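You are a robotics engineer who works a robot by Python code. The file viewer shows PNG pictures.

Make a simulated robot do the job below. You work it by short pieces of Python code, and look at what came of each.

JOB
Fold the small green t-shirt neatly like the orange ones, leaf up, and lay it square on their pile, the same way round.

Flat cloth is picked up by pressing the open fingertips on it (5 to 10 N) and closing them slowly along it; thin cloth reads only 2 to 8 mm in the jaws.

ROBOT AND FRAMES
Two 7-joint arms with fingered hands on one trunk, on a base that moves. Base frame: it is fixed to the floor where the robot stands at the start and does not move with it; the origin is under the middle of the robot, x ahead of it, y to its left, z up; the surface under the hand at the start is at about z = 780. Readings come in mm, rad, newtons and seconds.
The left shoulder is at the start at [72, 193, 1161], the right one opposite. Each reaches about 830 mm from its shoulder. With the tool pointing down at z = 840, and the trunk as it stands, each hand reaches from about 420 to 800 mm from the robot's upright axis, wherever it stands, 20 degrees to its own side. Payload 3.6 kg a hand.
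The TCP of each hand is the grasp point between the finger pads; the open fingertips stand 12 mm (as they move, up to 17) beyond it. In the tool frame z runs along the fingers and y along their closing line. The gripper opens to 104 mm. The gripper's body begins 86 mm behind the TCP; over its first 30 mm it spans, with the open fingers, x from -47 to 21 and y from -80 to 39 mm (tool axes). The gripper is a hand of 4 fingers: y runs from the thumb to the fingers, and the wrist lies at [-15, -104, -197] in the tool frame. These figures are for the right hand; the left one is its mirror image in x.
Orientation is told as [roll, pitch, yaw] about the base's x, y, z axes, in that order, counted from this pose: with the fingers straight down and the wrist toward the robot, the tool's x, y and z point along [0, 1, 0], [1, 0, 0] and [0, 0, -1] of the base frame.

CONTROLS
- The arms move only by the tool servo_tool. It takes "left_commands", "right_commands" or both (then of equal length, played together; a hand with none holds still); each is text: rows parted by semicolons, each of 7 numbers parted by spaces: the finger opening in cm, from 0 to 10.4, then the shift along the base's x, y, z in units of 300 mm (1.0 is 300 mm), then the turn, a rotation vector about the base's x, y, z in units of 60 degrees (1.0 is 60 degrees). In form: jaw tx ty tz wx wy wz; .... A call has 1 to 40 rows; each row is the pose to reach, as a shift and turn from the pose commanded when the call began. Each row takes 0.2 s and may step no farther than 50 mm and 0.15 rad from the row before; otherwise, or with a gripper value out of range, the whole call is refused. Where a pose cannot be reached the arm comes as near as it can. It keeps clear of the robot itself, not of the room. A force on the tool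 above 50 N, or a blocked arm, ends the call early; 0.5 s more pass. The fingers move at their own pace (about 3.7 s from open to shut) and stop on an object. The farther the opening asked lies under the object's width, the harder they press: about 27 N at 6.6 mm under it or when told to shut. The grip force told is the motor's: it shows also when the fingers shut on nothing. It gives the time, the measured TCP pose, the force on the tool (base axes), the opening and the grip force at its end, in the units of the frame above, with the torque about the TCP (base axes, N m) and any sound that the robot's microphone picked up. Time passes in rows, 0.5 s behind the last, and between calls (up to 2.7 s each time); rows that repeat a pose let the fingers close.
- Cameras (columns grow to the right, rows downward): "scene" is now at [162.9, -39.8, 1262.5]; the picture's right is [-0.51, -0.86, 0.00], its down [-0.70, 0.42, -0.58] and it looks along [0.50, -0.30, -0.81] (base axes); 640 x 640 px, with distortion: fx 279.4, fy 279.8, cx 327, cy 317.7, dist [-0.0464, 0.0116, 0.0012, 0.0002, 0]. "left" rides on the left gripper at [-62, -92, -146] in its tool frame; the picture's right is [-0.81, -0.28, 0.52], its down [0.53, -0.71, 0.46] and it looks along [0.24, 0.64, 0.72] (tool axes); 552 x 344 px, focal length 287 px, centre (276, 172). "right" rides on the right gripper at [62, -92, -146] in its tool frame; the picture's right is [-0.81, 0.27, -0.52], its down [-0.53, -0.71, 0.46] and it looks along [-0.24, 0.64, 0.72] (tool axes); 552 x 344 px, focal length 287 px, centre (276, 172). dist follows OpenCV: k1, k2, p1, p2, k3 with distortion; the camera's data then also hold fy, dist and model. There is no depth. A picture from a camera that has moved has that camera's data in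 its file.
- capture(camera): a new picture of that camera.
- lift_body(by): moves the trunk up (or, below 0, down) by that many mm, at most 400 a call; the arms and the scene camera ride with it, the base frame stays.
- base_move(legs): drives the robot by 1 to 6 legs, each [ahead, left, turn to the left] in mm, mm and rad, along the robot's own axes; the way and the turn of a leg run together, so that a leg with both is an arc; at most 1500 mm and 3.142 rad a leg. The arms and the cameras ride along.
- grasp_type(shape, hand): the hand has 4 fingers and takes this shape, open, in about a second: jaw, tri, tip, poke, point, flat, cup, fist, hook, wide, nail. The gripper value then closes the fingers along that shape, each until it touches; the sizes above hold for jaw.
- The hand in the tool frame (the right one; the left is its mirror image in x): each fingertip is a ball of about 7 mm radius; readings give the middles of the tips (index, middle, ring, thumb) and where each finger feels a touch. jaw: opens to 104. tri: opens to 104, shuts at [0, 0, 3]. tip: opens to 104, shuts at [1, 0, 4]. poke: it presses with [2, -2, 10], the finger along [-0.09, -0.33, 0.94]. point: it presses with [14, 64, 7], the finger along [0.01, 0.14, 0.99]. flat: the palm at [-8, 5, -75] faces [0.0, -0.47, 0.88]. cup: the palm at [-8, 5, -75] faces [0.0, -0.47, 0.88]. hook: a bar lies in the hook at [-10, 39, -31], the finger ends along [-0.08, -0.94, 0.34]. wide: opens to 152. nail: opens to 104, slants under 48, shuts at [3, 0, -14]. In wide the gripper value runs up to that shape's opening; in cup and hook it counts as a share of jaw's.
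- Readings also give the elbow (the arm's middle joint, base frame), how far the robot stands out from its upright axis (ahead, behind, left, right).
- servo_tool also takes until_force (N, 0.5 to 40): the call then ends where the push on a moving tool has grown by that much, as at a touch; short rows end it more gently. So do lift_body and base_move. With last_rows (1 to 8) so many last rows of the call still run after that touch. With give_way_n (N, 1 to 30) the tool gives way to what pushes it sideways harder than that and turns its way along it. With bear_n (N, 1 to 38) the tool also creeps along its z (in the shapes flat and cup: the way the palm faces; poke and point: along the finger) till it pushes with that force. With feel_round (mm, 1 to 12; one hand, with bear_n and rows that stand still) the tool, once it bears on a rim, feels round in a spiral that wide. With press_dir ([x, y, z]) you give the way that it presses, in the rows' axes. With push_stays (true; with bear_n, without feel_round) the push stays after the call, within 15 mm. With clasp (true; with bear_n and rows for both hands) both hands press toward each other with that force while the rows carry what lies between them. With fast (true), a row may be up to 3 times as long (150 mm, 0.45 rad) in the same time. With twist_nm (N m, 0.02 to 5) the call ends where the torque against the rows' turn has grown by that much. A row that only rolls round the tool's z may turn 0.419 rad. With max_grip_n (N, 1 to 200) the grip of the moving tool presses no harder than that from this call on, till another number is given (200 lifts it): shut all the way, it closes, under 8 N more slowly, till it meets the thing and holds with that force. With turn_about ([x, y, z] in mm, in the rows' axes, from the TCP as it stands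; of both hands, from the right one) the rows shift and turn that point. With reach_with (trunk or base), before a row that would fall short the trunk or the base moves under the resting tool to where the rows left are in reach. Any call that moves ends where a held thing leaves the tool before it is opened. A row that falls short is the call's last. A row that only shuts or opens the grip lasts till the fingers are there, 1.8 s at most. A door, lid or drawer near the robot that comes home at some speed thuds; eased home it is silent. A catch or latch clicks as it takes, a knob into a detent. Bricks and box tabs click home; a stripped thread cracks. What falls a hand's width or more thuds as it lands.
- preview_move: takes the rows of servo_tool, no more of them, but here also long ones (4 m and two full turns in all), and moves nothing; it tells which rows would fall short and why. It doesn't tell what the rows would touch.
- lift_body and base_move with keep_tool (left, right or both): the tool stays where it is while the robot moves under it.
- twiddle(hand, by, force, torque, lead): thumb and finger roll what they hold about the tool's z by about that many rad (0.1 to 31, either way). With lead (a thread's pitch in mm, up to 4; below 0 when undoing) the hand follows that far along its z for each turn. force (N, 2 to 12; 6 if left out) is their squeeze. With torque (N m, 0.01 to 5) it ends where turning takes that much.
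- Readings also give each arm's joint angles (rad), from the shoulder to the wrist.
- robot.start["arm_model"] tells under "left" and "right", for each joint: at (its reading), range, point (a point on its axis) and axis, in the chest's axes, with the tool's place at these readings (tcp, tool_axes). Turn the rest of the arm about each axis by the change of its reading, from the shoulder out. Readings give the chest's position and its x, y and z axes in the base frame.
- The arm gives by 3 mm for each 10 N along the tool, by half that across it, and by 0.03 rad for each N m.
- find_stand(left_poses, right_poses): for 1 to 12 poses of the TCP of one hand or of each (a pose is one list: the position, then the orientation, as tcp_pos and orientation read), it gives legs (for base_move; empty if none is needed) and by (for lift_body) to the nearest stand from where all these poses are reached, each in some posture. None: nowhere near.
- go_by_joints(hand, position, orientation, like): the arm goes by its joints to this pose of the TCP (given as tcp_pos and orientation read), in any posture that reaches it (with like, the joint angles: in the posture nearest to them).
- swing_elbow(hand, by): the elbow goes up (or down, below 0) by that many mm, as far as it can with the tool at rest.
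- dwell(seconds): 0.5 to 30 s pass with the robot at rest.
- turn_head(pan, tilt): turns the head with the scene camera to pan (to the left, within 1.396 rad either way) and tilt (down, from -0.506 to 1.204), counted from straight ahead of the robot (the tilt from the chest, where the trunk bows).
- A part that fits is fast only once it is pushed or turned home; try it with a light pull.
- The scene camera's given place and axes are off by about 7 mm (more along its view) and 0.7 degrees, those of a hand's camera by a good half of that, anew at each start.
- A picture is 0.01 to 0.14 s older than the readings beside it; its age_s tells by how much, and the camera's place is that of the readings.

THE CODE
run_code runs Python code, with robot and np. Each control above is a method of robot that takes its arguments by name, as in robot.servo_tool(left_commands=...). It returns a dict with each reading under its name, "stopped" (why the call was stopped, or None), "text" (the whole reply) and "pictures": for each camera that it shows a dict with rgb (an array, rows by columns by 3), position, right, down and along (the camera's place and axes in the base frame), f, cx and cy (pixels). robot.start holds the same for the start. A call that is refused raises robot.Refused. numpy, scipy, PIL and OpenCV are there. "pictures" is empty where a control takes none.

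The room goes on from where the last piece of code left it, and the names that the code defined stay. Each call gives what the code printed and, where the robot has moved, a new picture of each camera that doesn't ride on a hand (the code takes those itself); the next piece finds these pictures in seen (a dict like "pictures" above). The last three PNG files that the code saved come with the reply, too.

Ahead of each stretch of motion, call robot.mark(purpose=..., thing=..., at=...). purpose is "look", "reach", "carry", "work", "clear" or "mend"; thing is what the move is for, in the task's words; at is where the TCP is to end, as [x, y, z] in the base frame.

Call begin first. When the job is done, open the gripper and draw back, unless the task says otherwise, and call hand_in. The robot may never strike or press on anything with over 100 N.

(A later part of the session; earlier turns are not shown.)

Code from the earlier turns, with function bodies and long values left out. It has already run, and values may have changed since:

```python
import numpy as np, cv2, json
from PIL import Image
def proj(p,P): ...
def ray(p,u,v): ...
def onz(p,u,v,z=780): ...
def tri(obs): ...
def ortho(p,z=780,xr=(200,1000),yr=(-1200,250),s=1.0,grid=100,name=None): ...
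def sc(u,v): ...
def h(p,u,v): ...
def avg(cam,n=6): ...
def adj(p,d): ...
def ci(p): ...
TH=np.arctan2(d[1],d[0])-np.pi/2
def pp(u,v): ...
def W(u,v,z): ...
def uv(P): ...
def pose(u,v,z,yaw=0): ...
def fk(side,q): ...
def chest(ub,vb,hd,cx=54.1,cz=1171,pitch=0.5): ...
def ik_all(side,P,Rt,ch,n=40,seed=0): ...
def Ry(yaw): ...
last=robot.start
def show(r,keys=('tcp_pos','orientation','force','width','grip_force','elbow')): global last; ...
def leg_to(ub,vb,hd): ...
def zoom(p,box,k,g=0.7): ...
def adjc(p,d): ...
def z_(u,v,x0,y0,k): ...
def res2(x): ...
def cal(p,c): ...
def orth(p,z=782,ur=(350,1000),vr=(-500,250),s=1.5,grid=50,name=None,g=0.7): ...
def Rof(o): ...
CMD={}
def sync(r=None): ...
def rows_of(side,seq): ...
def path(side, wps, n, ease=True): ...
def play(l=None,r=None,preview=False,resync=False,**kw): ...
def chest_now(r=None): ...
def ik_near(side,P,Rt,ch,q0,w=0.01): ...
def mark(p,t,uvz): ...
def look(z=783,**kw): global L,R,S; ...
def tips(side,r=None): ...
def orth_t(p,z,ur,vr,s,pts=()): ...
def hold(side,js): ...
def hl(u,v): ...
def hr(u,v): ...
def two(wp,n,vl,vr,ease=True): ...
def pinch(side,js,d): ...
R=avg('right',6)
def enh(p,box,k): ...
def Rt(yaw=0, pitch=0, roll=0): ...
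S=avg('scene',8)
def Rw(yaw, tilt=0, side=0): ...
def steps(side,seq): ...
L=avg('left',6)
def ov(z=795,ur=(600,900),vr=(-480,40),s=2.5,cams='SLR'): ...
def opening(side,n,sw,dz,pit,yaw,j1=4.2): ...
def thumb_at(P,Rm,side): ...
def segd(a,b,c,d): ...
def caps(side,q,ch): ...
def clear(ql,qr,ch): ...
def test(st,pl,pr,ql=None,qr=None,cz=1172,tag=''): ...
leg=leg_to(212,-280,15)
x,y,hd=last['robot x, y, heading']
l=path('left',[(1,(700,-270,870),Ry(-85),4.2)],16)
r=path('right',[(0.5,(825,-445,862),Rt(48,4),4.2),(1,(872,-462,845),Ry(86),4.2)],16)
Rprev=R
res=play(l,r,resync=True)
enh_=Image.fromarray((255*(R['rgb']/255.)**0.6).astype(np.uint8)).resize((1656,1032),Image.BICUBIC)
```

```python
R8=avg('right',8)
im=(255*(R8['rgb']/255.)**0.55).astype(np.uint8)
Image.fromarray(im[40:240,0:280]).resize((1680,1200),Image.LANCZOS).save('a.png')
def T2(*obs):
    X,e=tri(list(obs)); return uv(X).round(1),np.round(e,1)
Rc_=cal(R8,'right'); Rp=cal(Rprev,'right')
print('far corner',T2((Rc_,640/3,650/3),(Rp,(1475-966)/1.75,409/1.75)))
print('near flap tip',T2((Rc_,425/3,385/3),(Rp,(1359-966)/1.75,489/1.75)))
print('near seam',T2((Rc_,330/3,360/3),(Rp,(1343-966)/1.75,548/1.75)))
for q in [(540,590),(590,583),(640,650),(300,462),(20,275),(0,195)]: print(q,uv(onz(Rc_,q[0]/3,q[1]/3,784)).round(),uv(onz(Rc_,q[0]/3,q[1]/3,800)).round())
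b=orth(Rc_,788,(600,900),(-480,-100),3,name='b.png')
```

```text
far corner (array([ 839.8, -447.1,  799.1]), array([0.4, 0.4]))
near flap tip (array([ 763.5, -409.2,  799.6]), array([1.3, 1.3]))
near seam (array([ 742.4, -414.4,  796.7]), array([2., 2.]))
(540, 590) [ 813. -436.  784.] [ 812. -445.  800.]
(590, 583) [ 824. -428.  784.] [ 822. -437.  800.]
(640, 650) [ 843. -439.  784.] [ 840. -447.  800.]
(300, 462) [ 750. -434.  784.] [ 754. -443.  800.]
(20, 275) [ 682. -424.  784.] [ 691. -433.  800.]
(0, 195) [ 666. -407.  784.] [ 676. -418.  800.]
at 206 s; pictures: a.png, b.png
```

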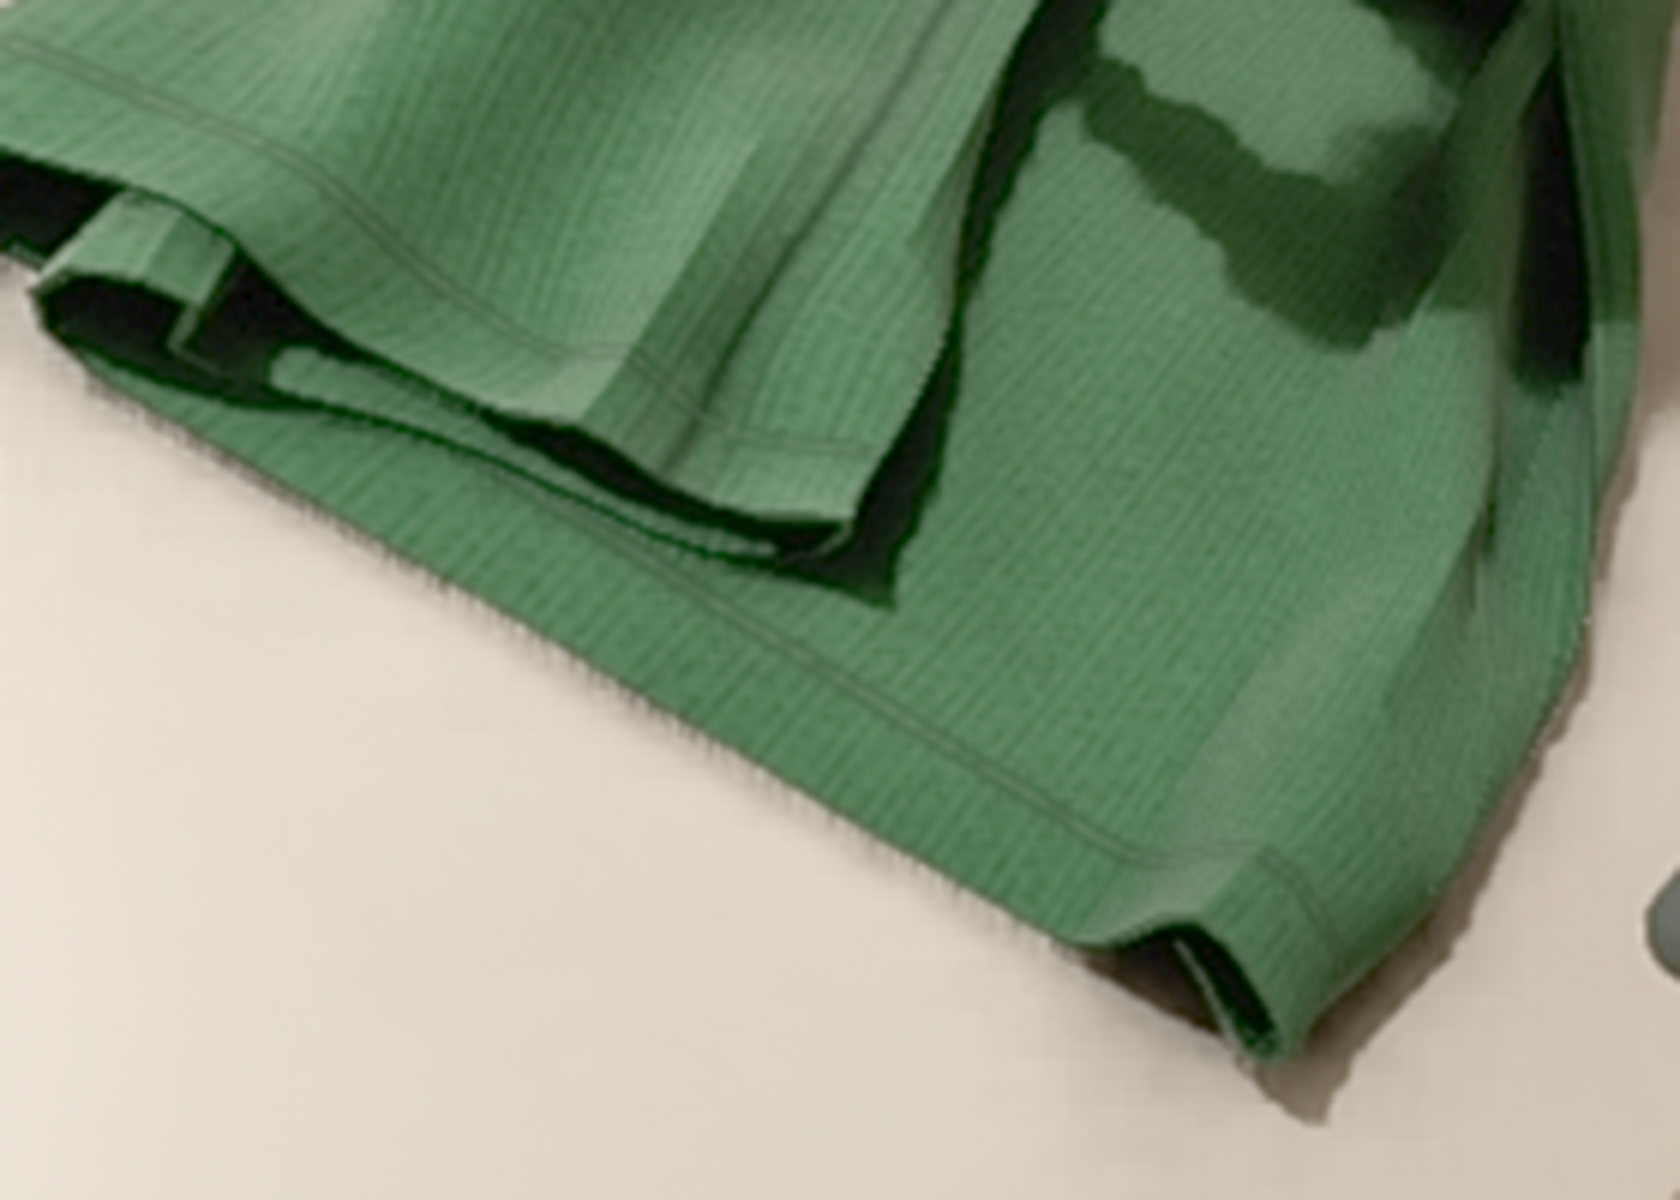

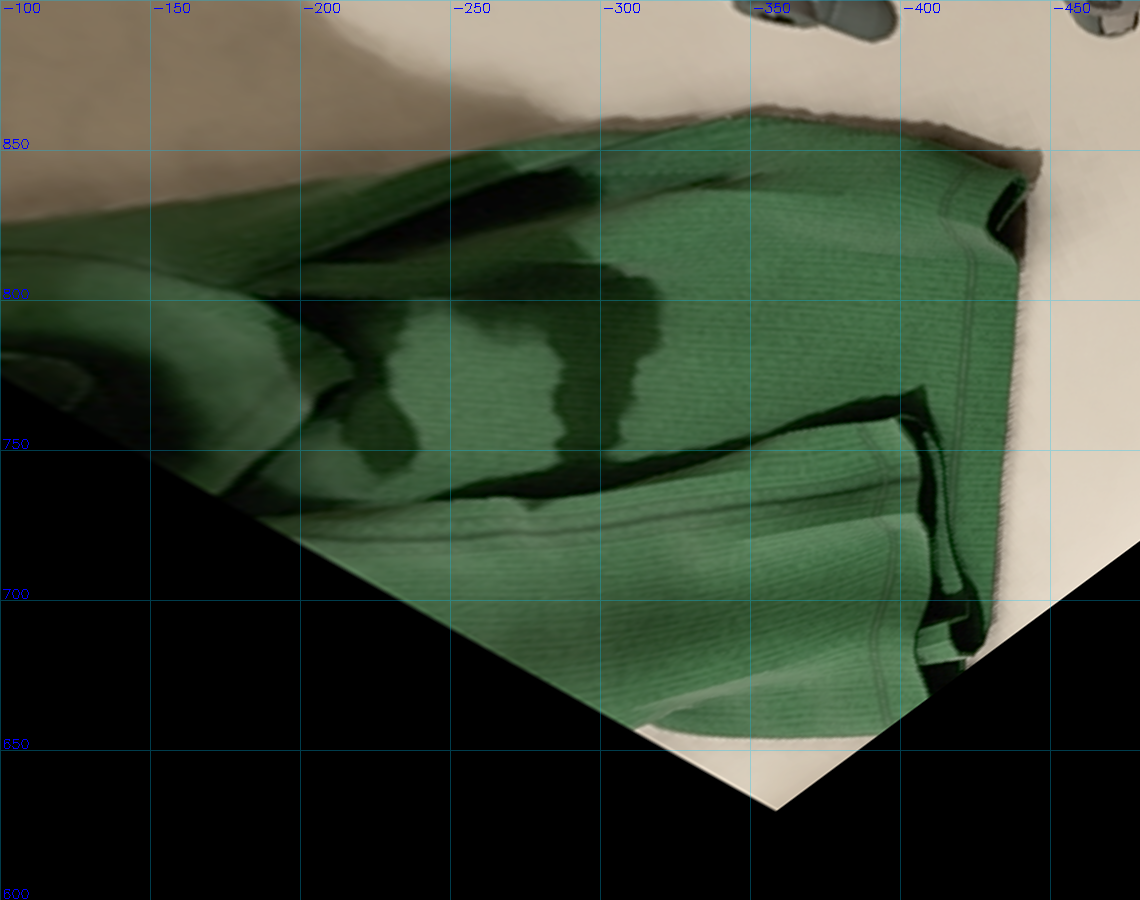

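```python
mark('reach','green t-shirt (far hem corner)',(841,-424,802))
r=path('right',[(0.55,(846,-430,828),Ry(79),4.2),(1,(841,-424,803),Ry(76),4.2)],7)
print(steps('right',r)); res=play(None,r); R1=avg('right',2)
Image.fromarray(np.hstack([orth_t(cal(R1,'right'),790,(740,900),(-480,-320),4,tips('right'))])).save('a.png')
Image.fromarray((255*(R1['rgb']/255.)**0.6).astype(np.uint8)).resize((1104,688),Image.BICUBIC).save('b.png')
```

```text
(np.float64(13.945600801226993), 0.03757465974698551)
t 207.7 stopped None
left uvz [ 700.3 -269.8  870.4] ori [-0.002, 0.0, -1.724] F [-0.4, -0.6, 0.1] w 40.6 g 0.1 elb [ 500.   37. 1041.] q [1.641, 0.208, -1.26, 1.433, 1.508, -1.187, -0.667]
right uvz [ 841.  -424.6  803.1] ori [0.003, 0.005, 1.087] F [0.0, 0.3, -0.3] w 40.6 g 0.0 elb [ 577. -630. 1096.] q [1.731, 0.972, -1.567, 1.183, 2.114, -0.887, -1.157]
robot x, y, heading [139.2, -320.7, 0.023]; stands out [630.0, 260.0, 300.0, 520.0]; chest position [194.7, -320.2, 1171.6];
at 208 s; pictures: scene, a.png, b.png
```

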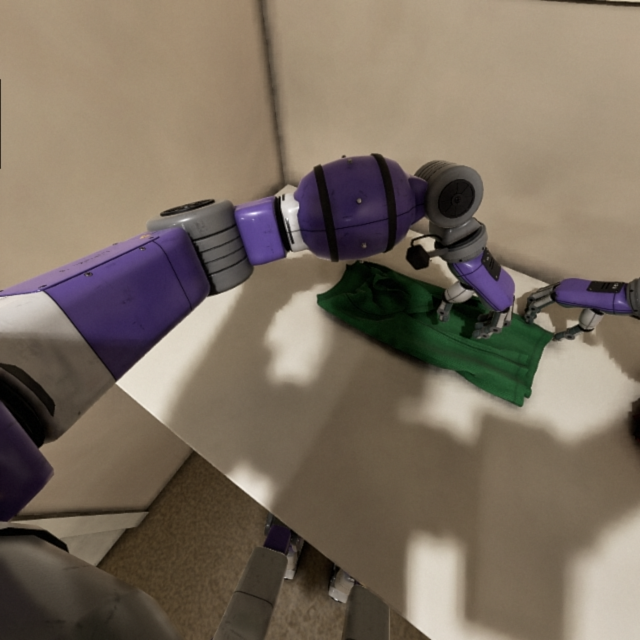

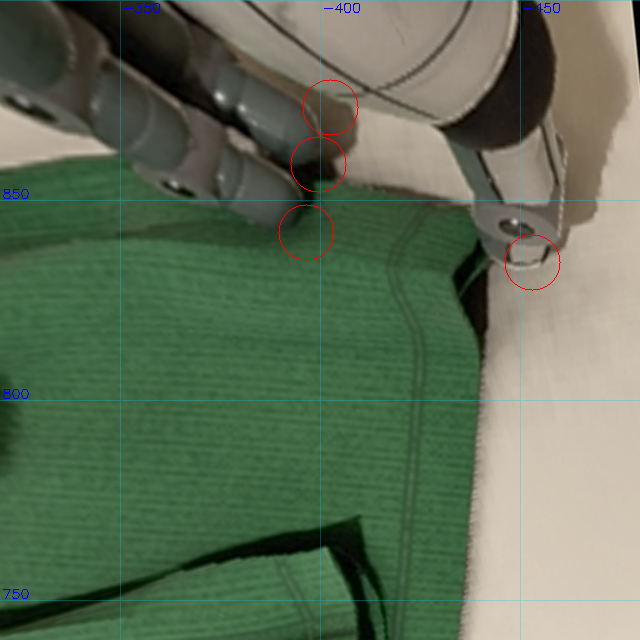

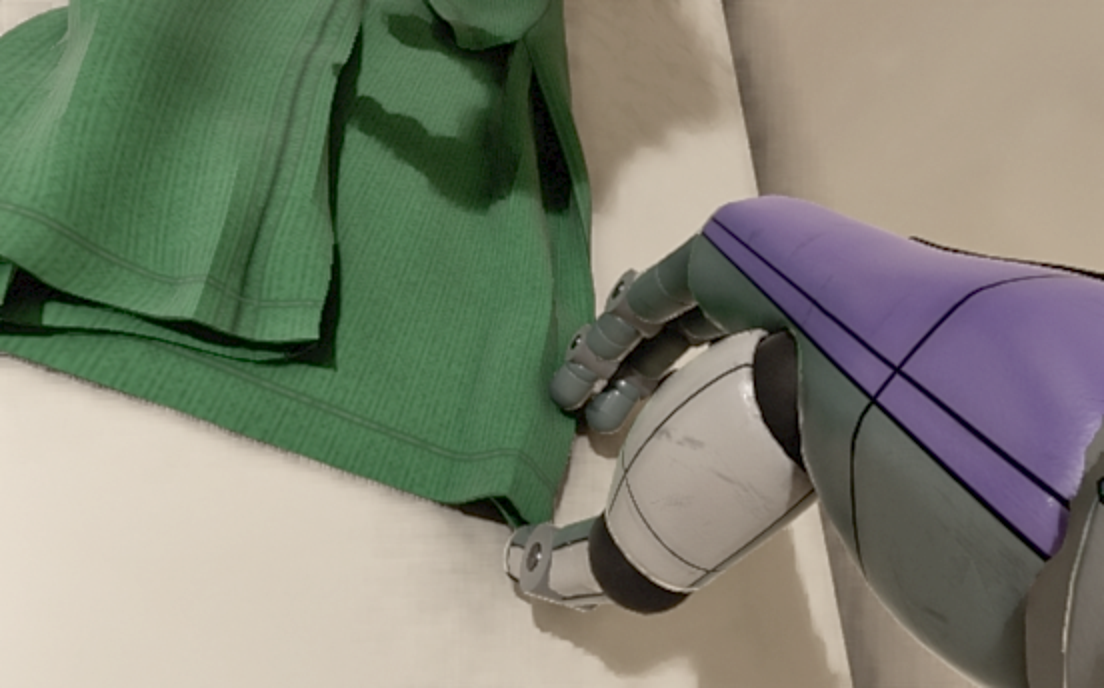

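```python
mark('work','green t-shirt (pinch far hem corner)',(843,-414,792))
js=np.r_[[4.2]*5,np.linspace(4.2,0,12)[1:],0,0]
res=play(None,pinch('right',js,CMD['right'][1][:,1]*11),bear_n=6.5,resync=True); look()
Image.fromarray((255*(R['rgb']/255.)**0.6).astype(np.uint8)).resize((1656,1032),Image.BICUBIC).save('a.png')
```

```text
t 212.2 stopped None
left uvz [ 700.1 -269.7  870.5] ori [-0.002, 0.0, -1.724] F [-0.4, -0.4, 0.2] w 40.6 g 0.1 elb [ 500.   37. 1041.] q [1.641, 0.208, -1.26, 1.431, 1.508, -1.185, -0.668]
right uvz [ 845.7 -412.9  792. ] ori [-0.002, -0.005, 1.086] F [1.8, 0.4, 6.2] w 4.6 g 27.3 elb [ 582. -620. 1087.] q [1.7, 0.934, -1.548, 1.147, 2.114, -0.866, -1.169]
robot x, y, heading [139.2, -320.7, 0.023]; stands out [630.0, 260.0, 300.0, 510.0]; chest position [194.6, -319.9, 1171.6];
at 213 s; pictures: scene, h.png, s.png, a.png
```

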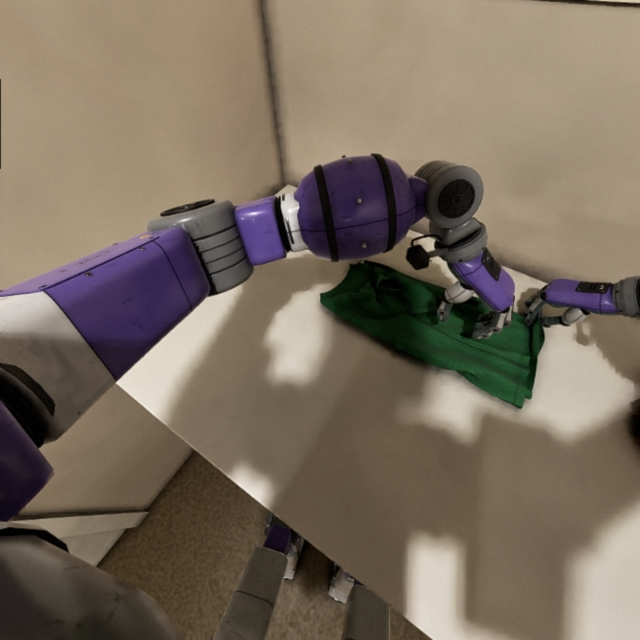

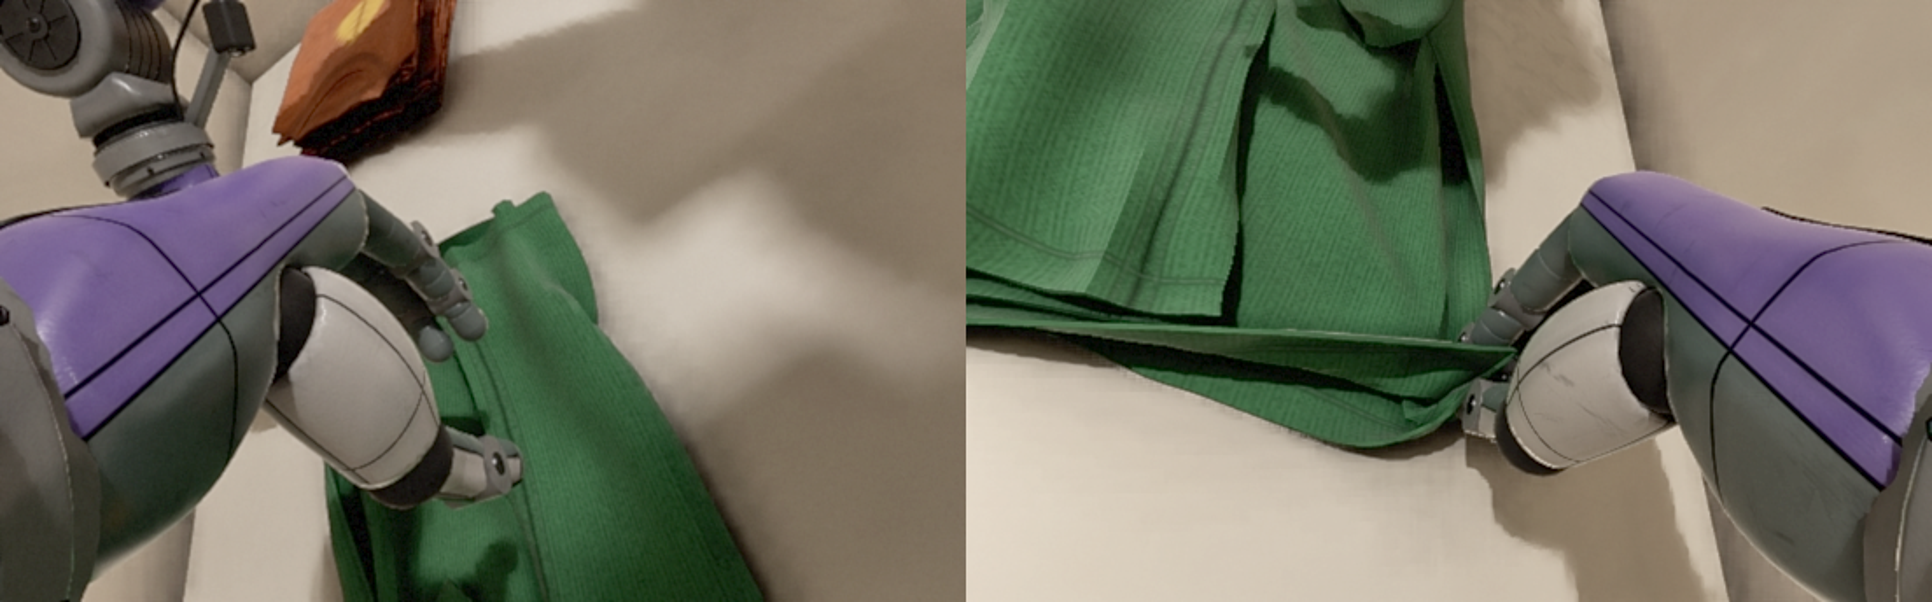

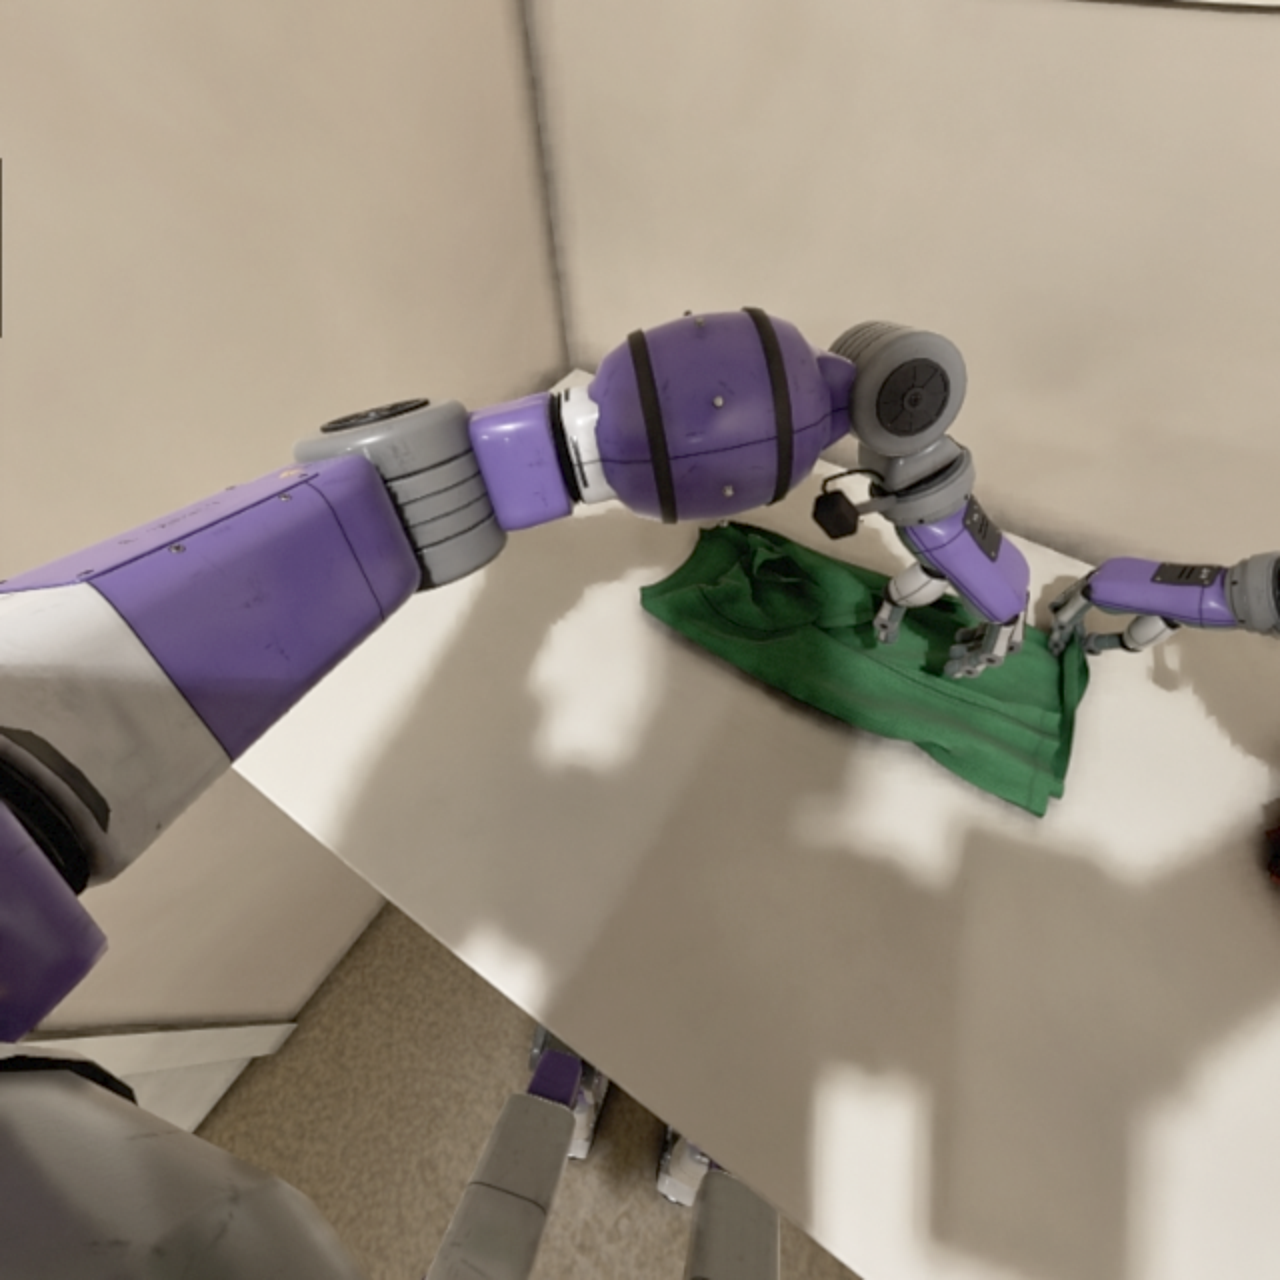

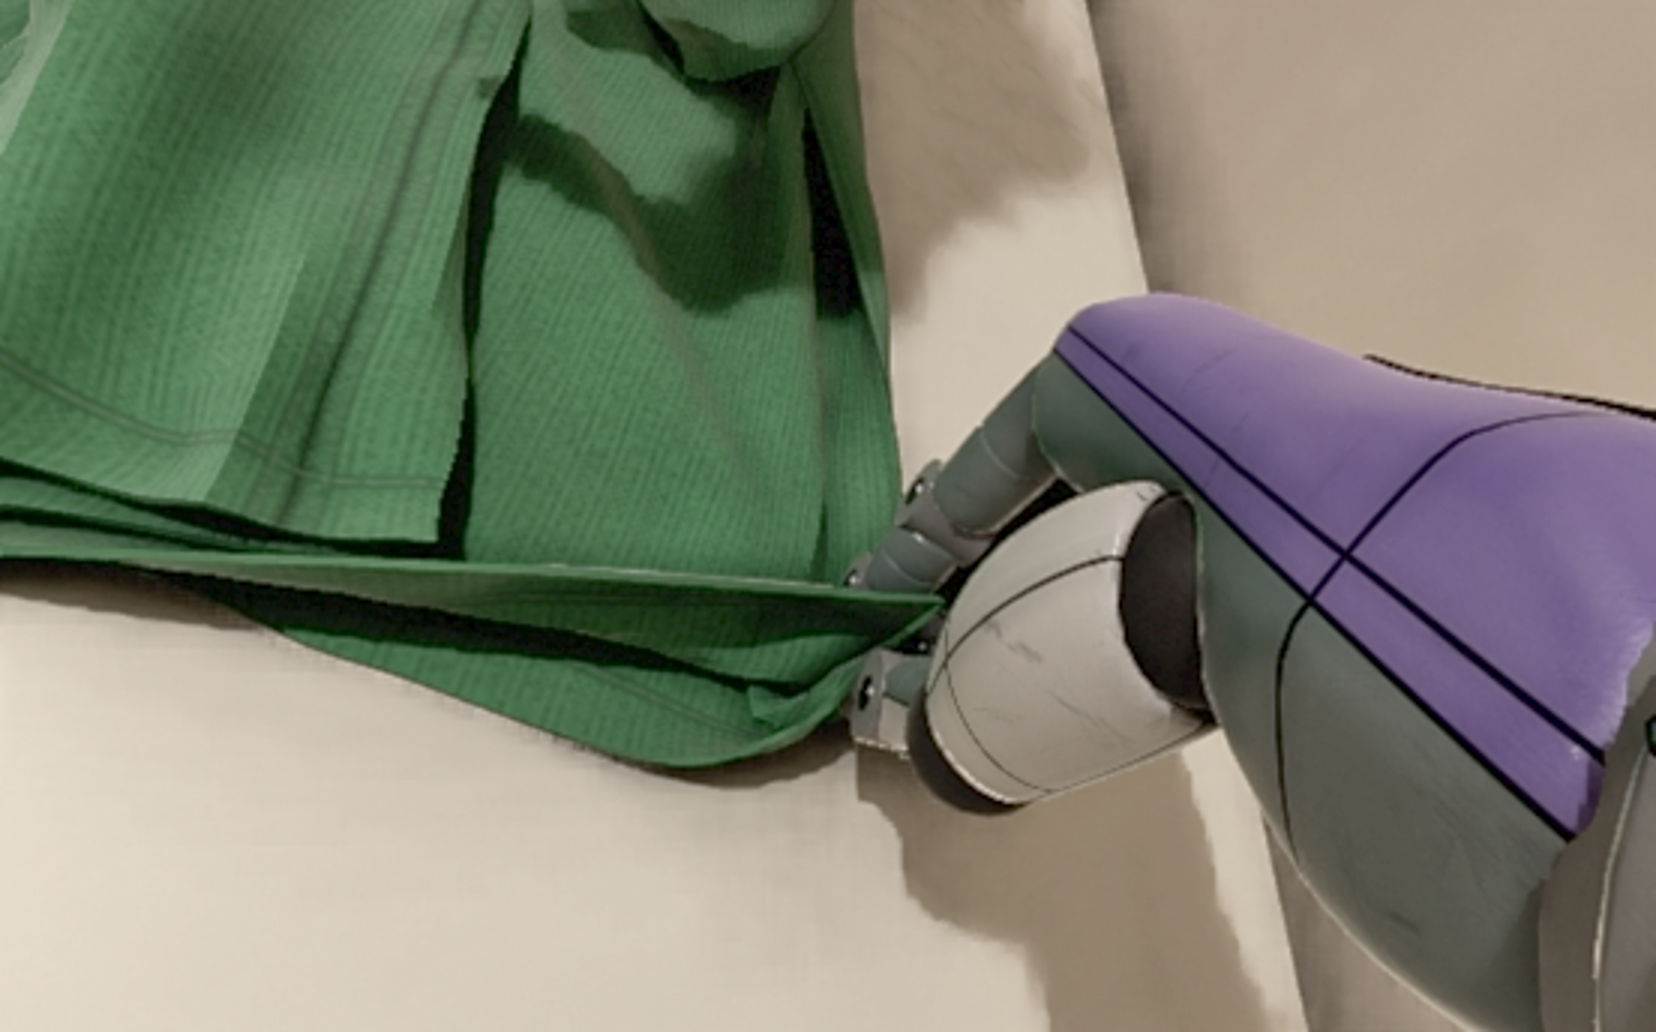

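```python
mark('work','green t-shirt (far hem flap fold)',(783,-416,806))
r=path('right',[(0.3,(838,-415,818),Rw(80,3),0),(0.62,(810,-418,830),Rw(92,9),0),(1,(783,-417,810),Rw(104,15),0)],13)
print(steps('right',r)); res=play(None,r,resync=True); look()
Image.fromarray((255*(R['rgb']/255.)**0.6).astype(np.uint8)).resize((1656,1032),Image.BICUBIC).save('b.png')
ov()
```

```text
(np.float64(11.070903847729477), 0.08511983830491358)
t 216.0 stopped None
left uvz [ 700.1 -270.   870.5] ori [-0.002, 0.0, -1.724] F [-0.4, -0.5, 0.0] w 40.6 g 0.1 elb [ 500.   36. 1041.] q [1.639, 0.208, -1.26, 1.429, 1.508, -1.185, -0.67]
right uvz [ 780.8 -418.1  806.2] ori [-0.251, 0.065, 1.566] F [0.5, 0.4, -0.1] w 2.0 g 27.0 elb [ 544. -670. 1105.] q [1.691, 1.138, -1.559, 1.559, 1.977, -0.841, -1.491]
robot x, y, heading [139.2, -320.7, 0.023]; stands out [560.0, 260.0, 300.0, 530.0]; chest position [194.5, -320.2, 1172.5];
at 216 s; pictures: scene, s.png, b.png, a.png
```

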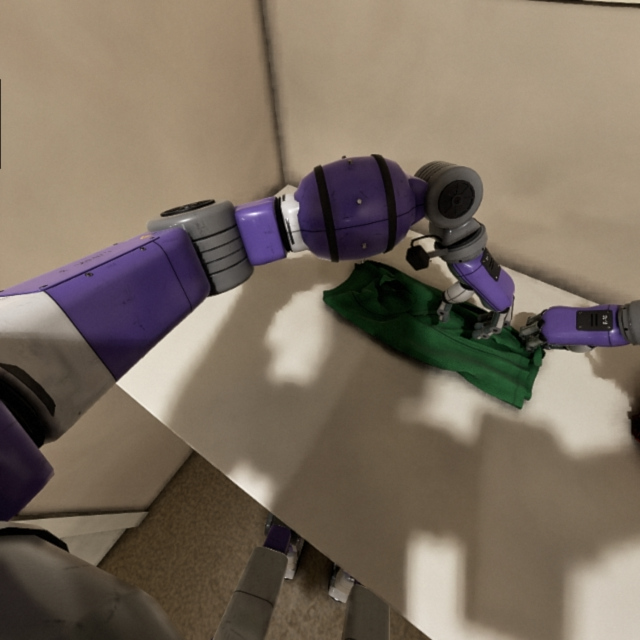

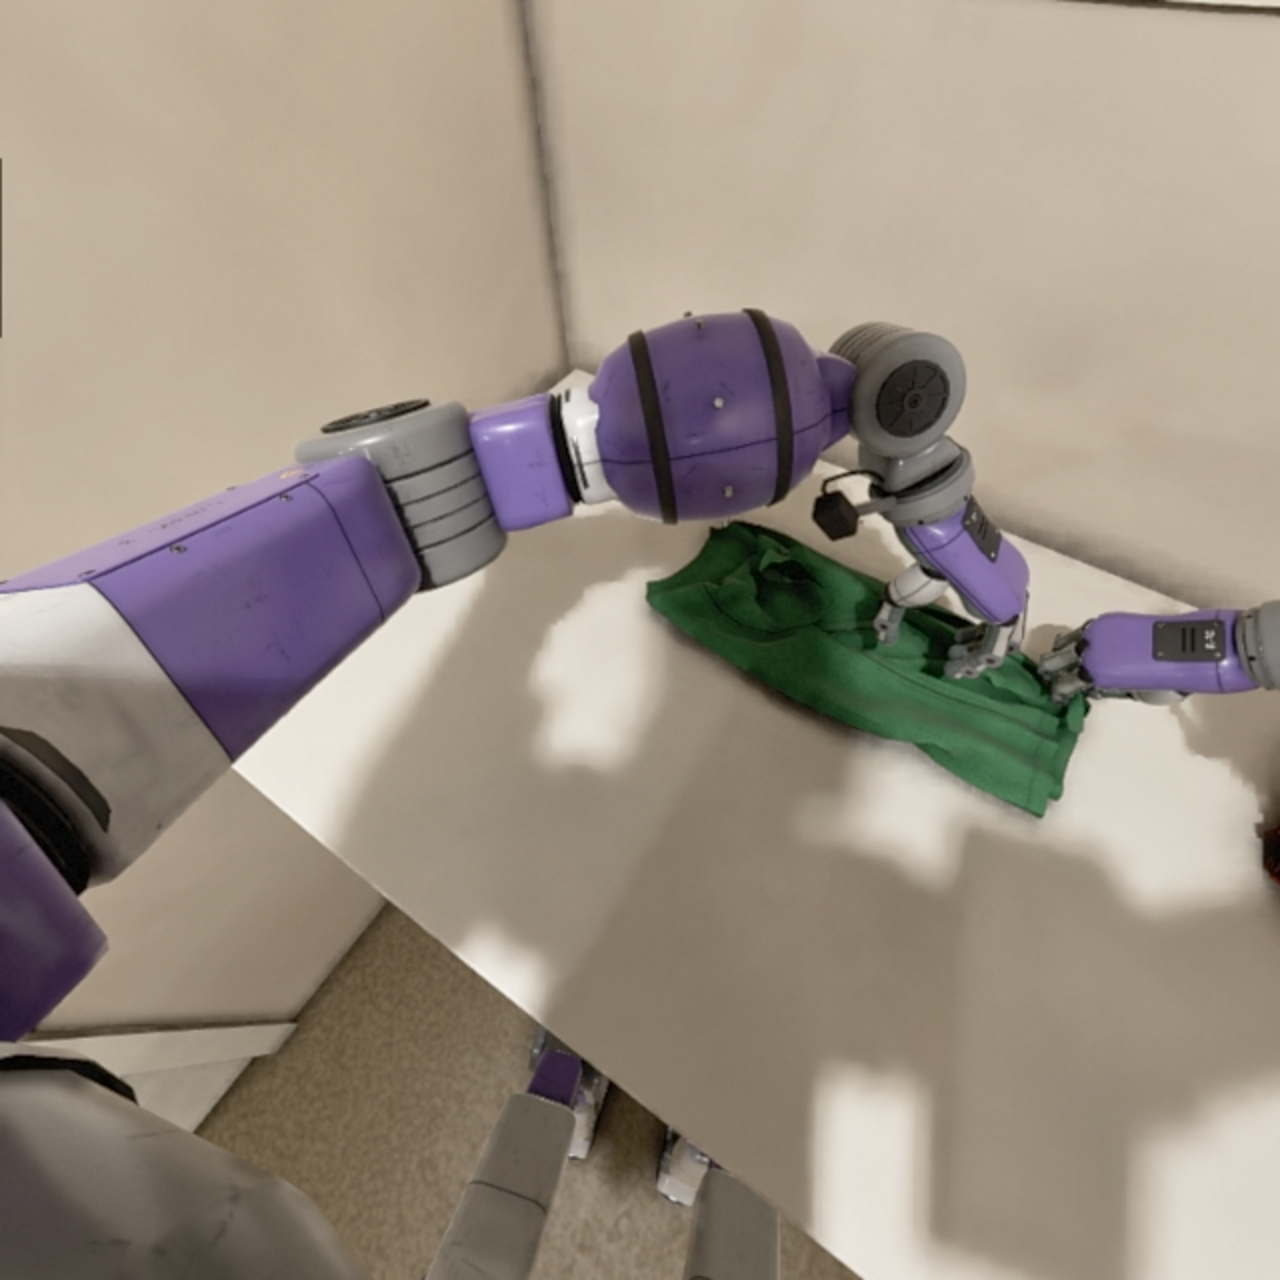

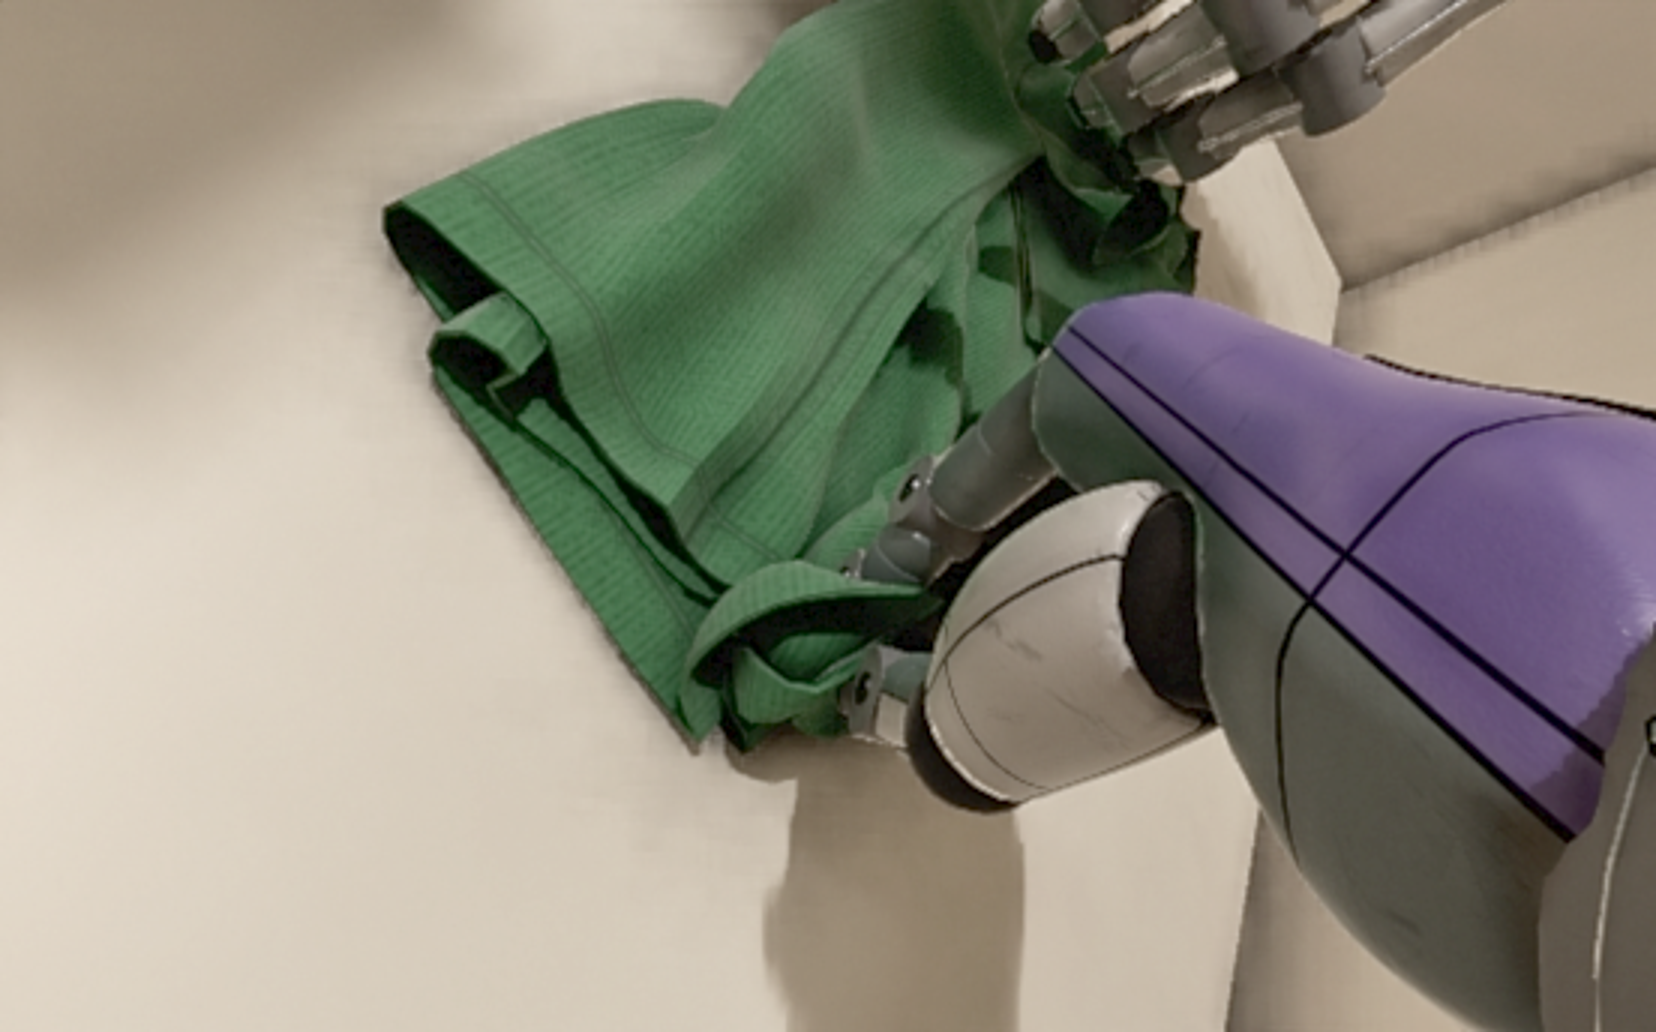

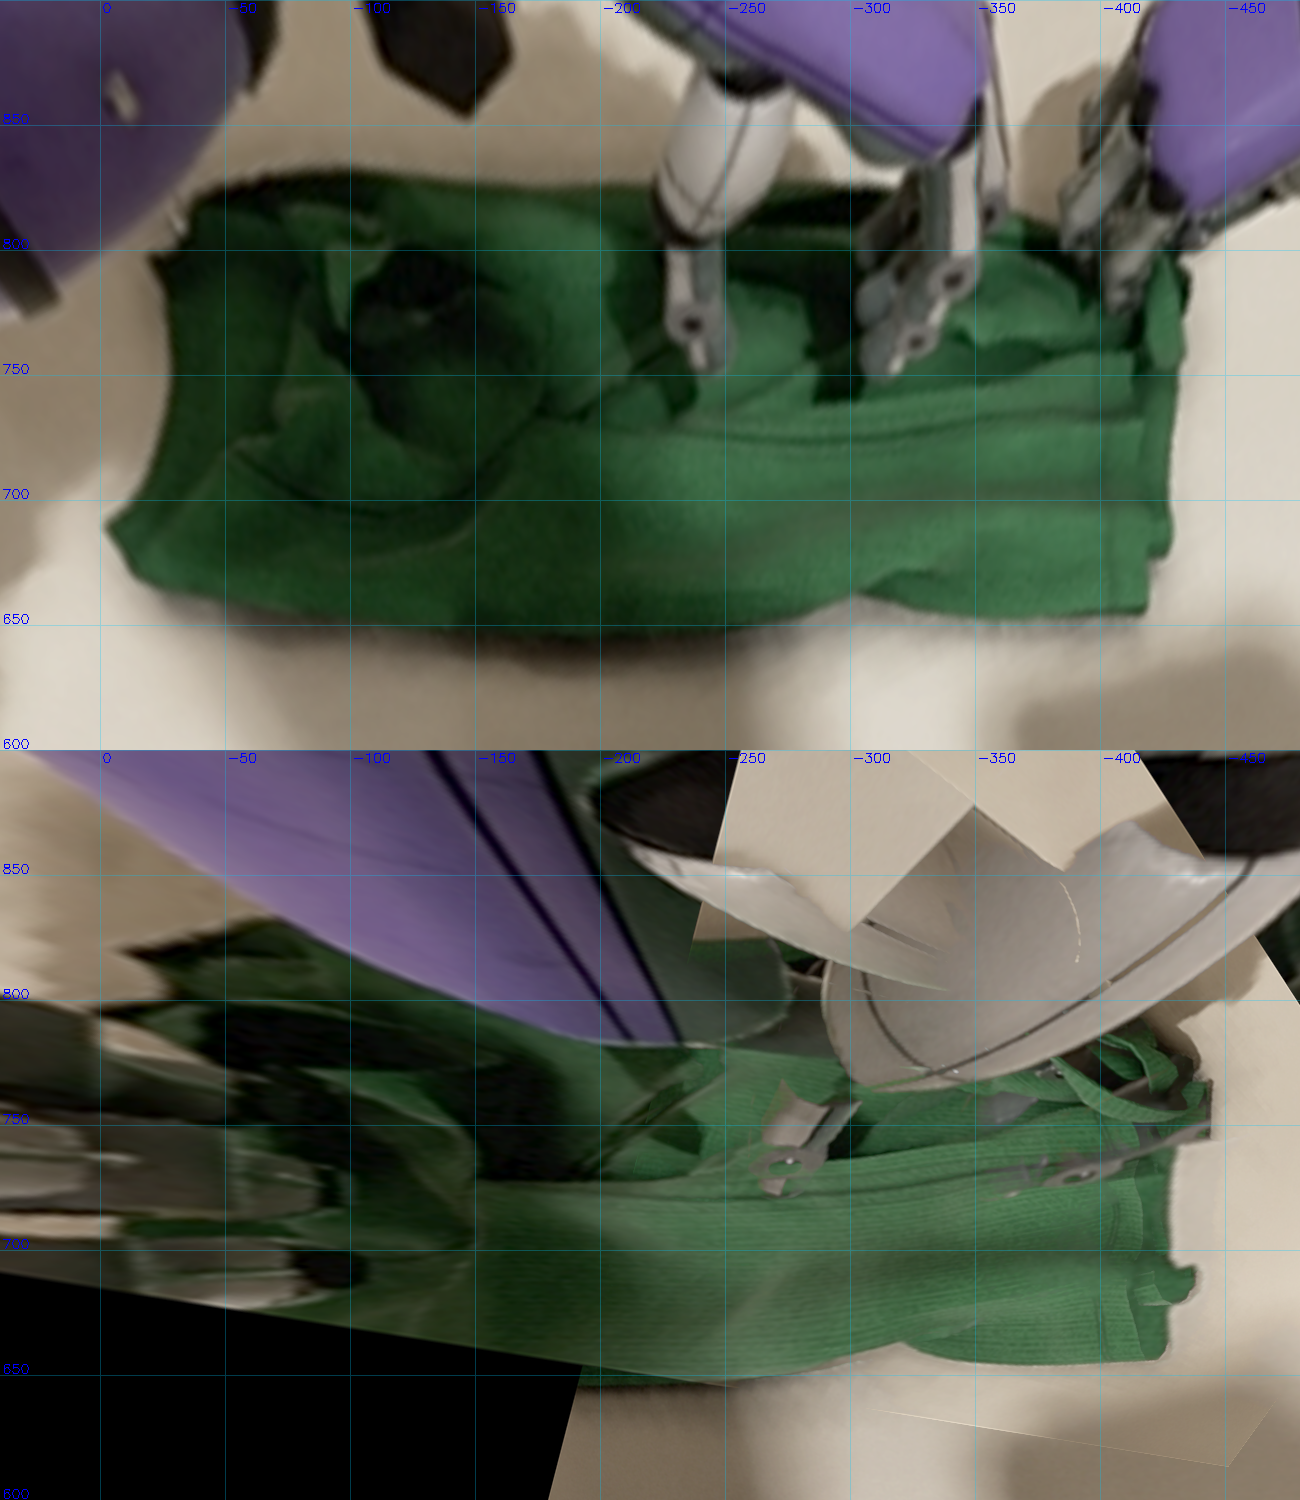

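```python
mark('reach','green t-shirt (near hem corner)',(696,-405,810))
r=path('right',[(0.3,(797,-420,812),Rw(96,8),0),(0.65,(814,-422,803),Rw(86,0),0),(1,(814,-422,802),Rw(86,0),0)],12)
l=path('left',[(0.65,(697,-385,846),Ry(-88),4.2),(1,(696,-405,812),Ry(-90),4.2)],12)
print(steps('left',l),steps('right',r)); res=play(l,r,resync=True); look(); ov()
```

```text
(np.float64(19.831640392650428), 0.009864259221342516) (np.float64(7.860199371431856), 0.0904178264739736)
t 218.7 stopped None
left uvz [ 695.8 -404.9  811.6] ori [0.0, 0.002, -1.813] F [-0.5, -0.8, -0.3] w 40.6 g 0.2 elb [ 524.  -83. 1049.] q [1.679, -0.18, -1.525, 1.03, 1.614, -0.967, -0.768]
right uvz [ 814.1 -421.8  801.8] ori [-0.002, 0.007, 1.255] F [0.3, 0.4, -0.3] w 2.0 g 27.4 elb [ 572. -636. 1094.] q [1.703, 0.998, -1.536, 1.248, 2.112, -0.96, -1.274]
robot x, y, heading [139.2, -320.7, 0.023]; stands out [600.0, 260.0, 260.0, 520.0]; chest position [194.6, -320.3, 1172.0];
at 219 s; pictures: scene, h.png, s.png, a.png
```

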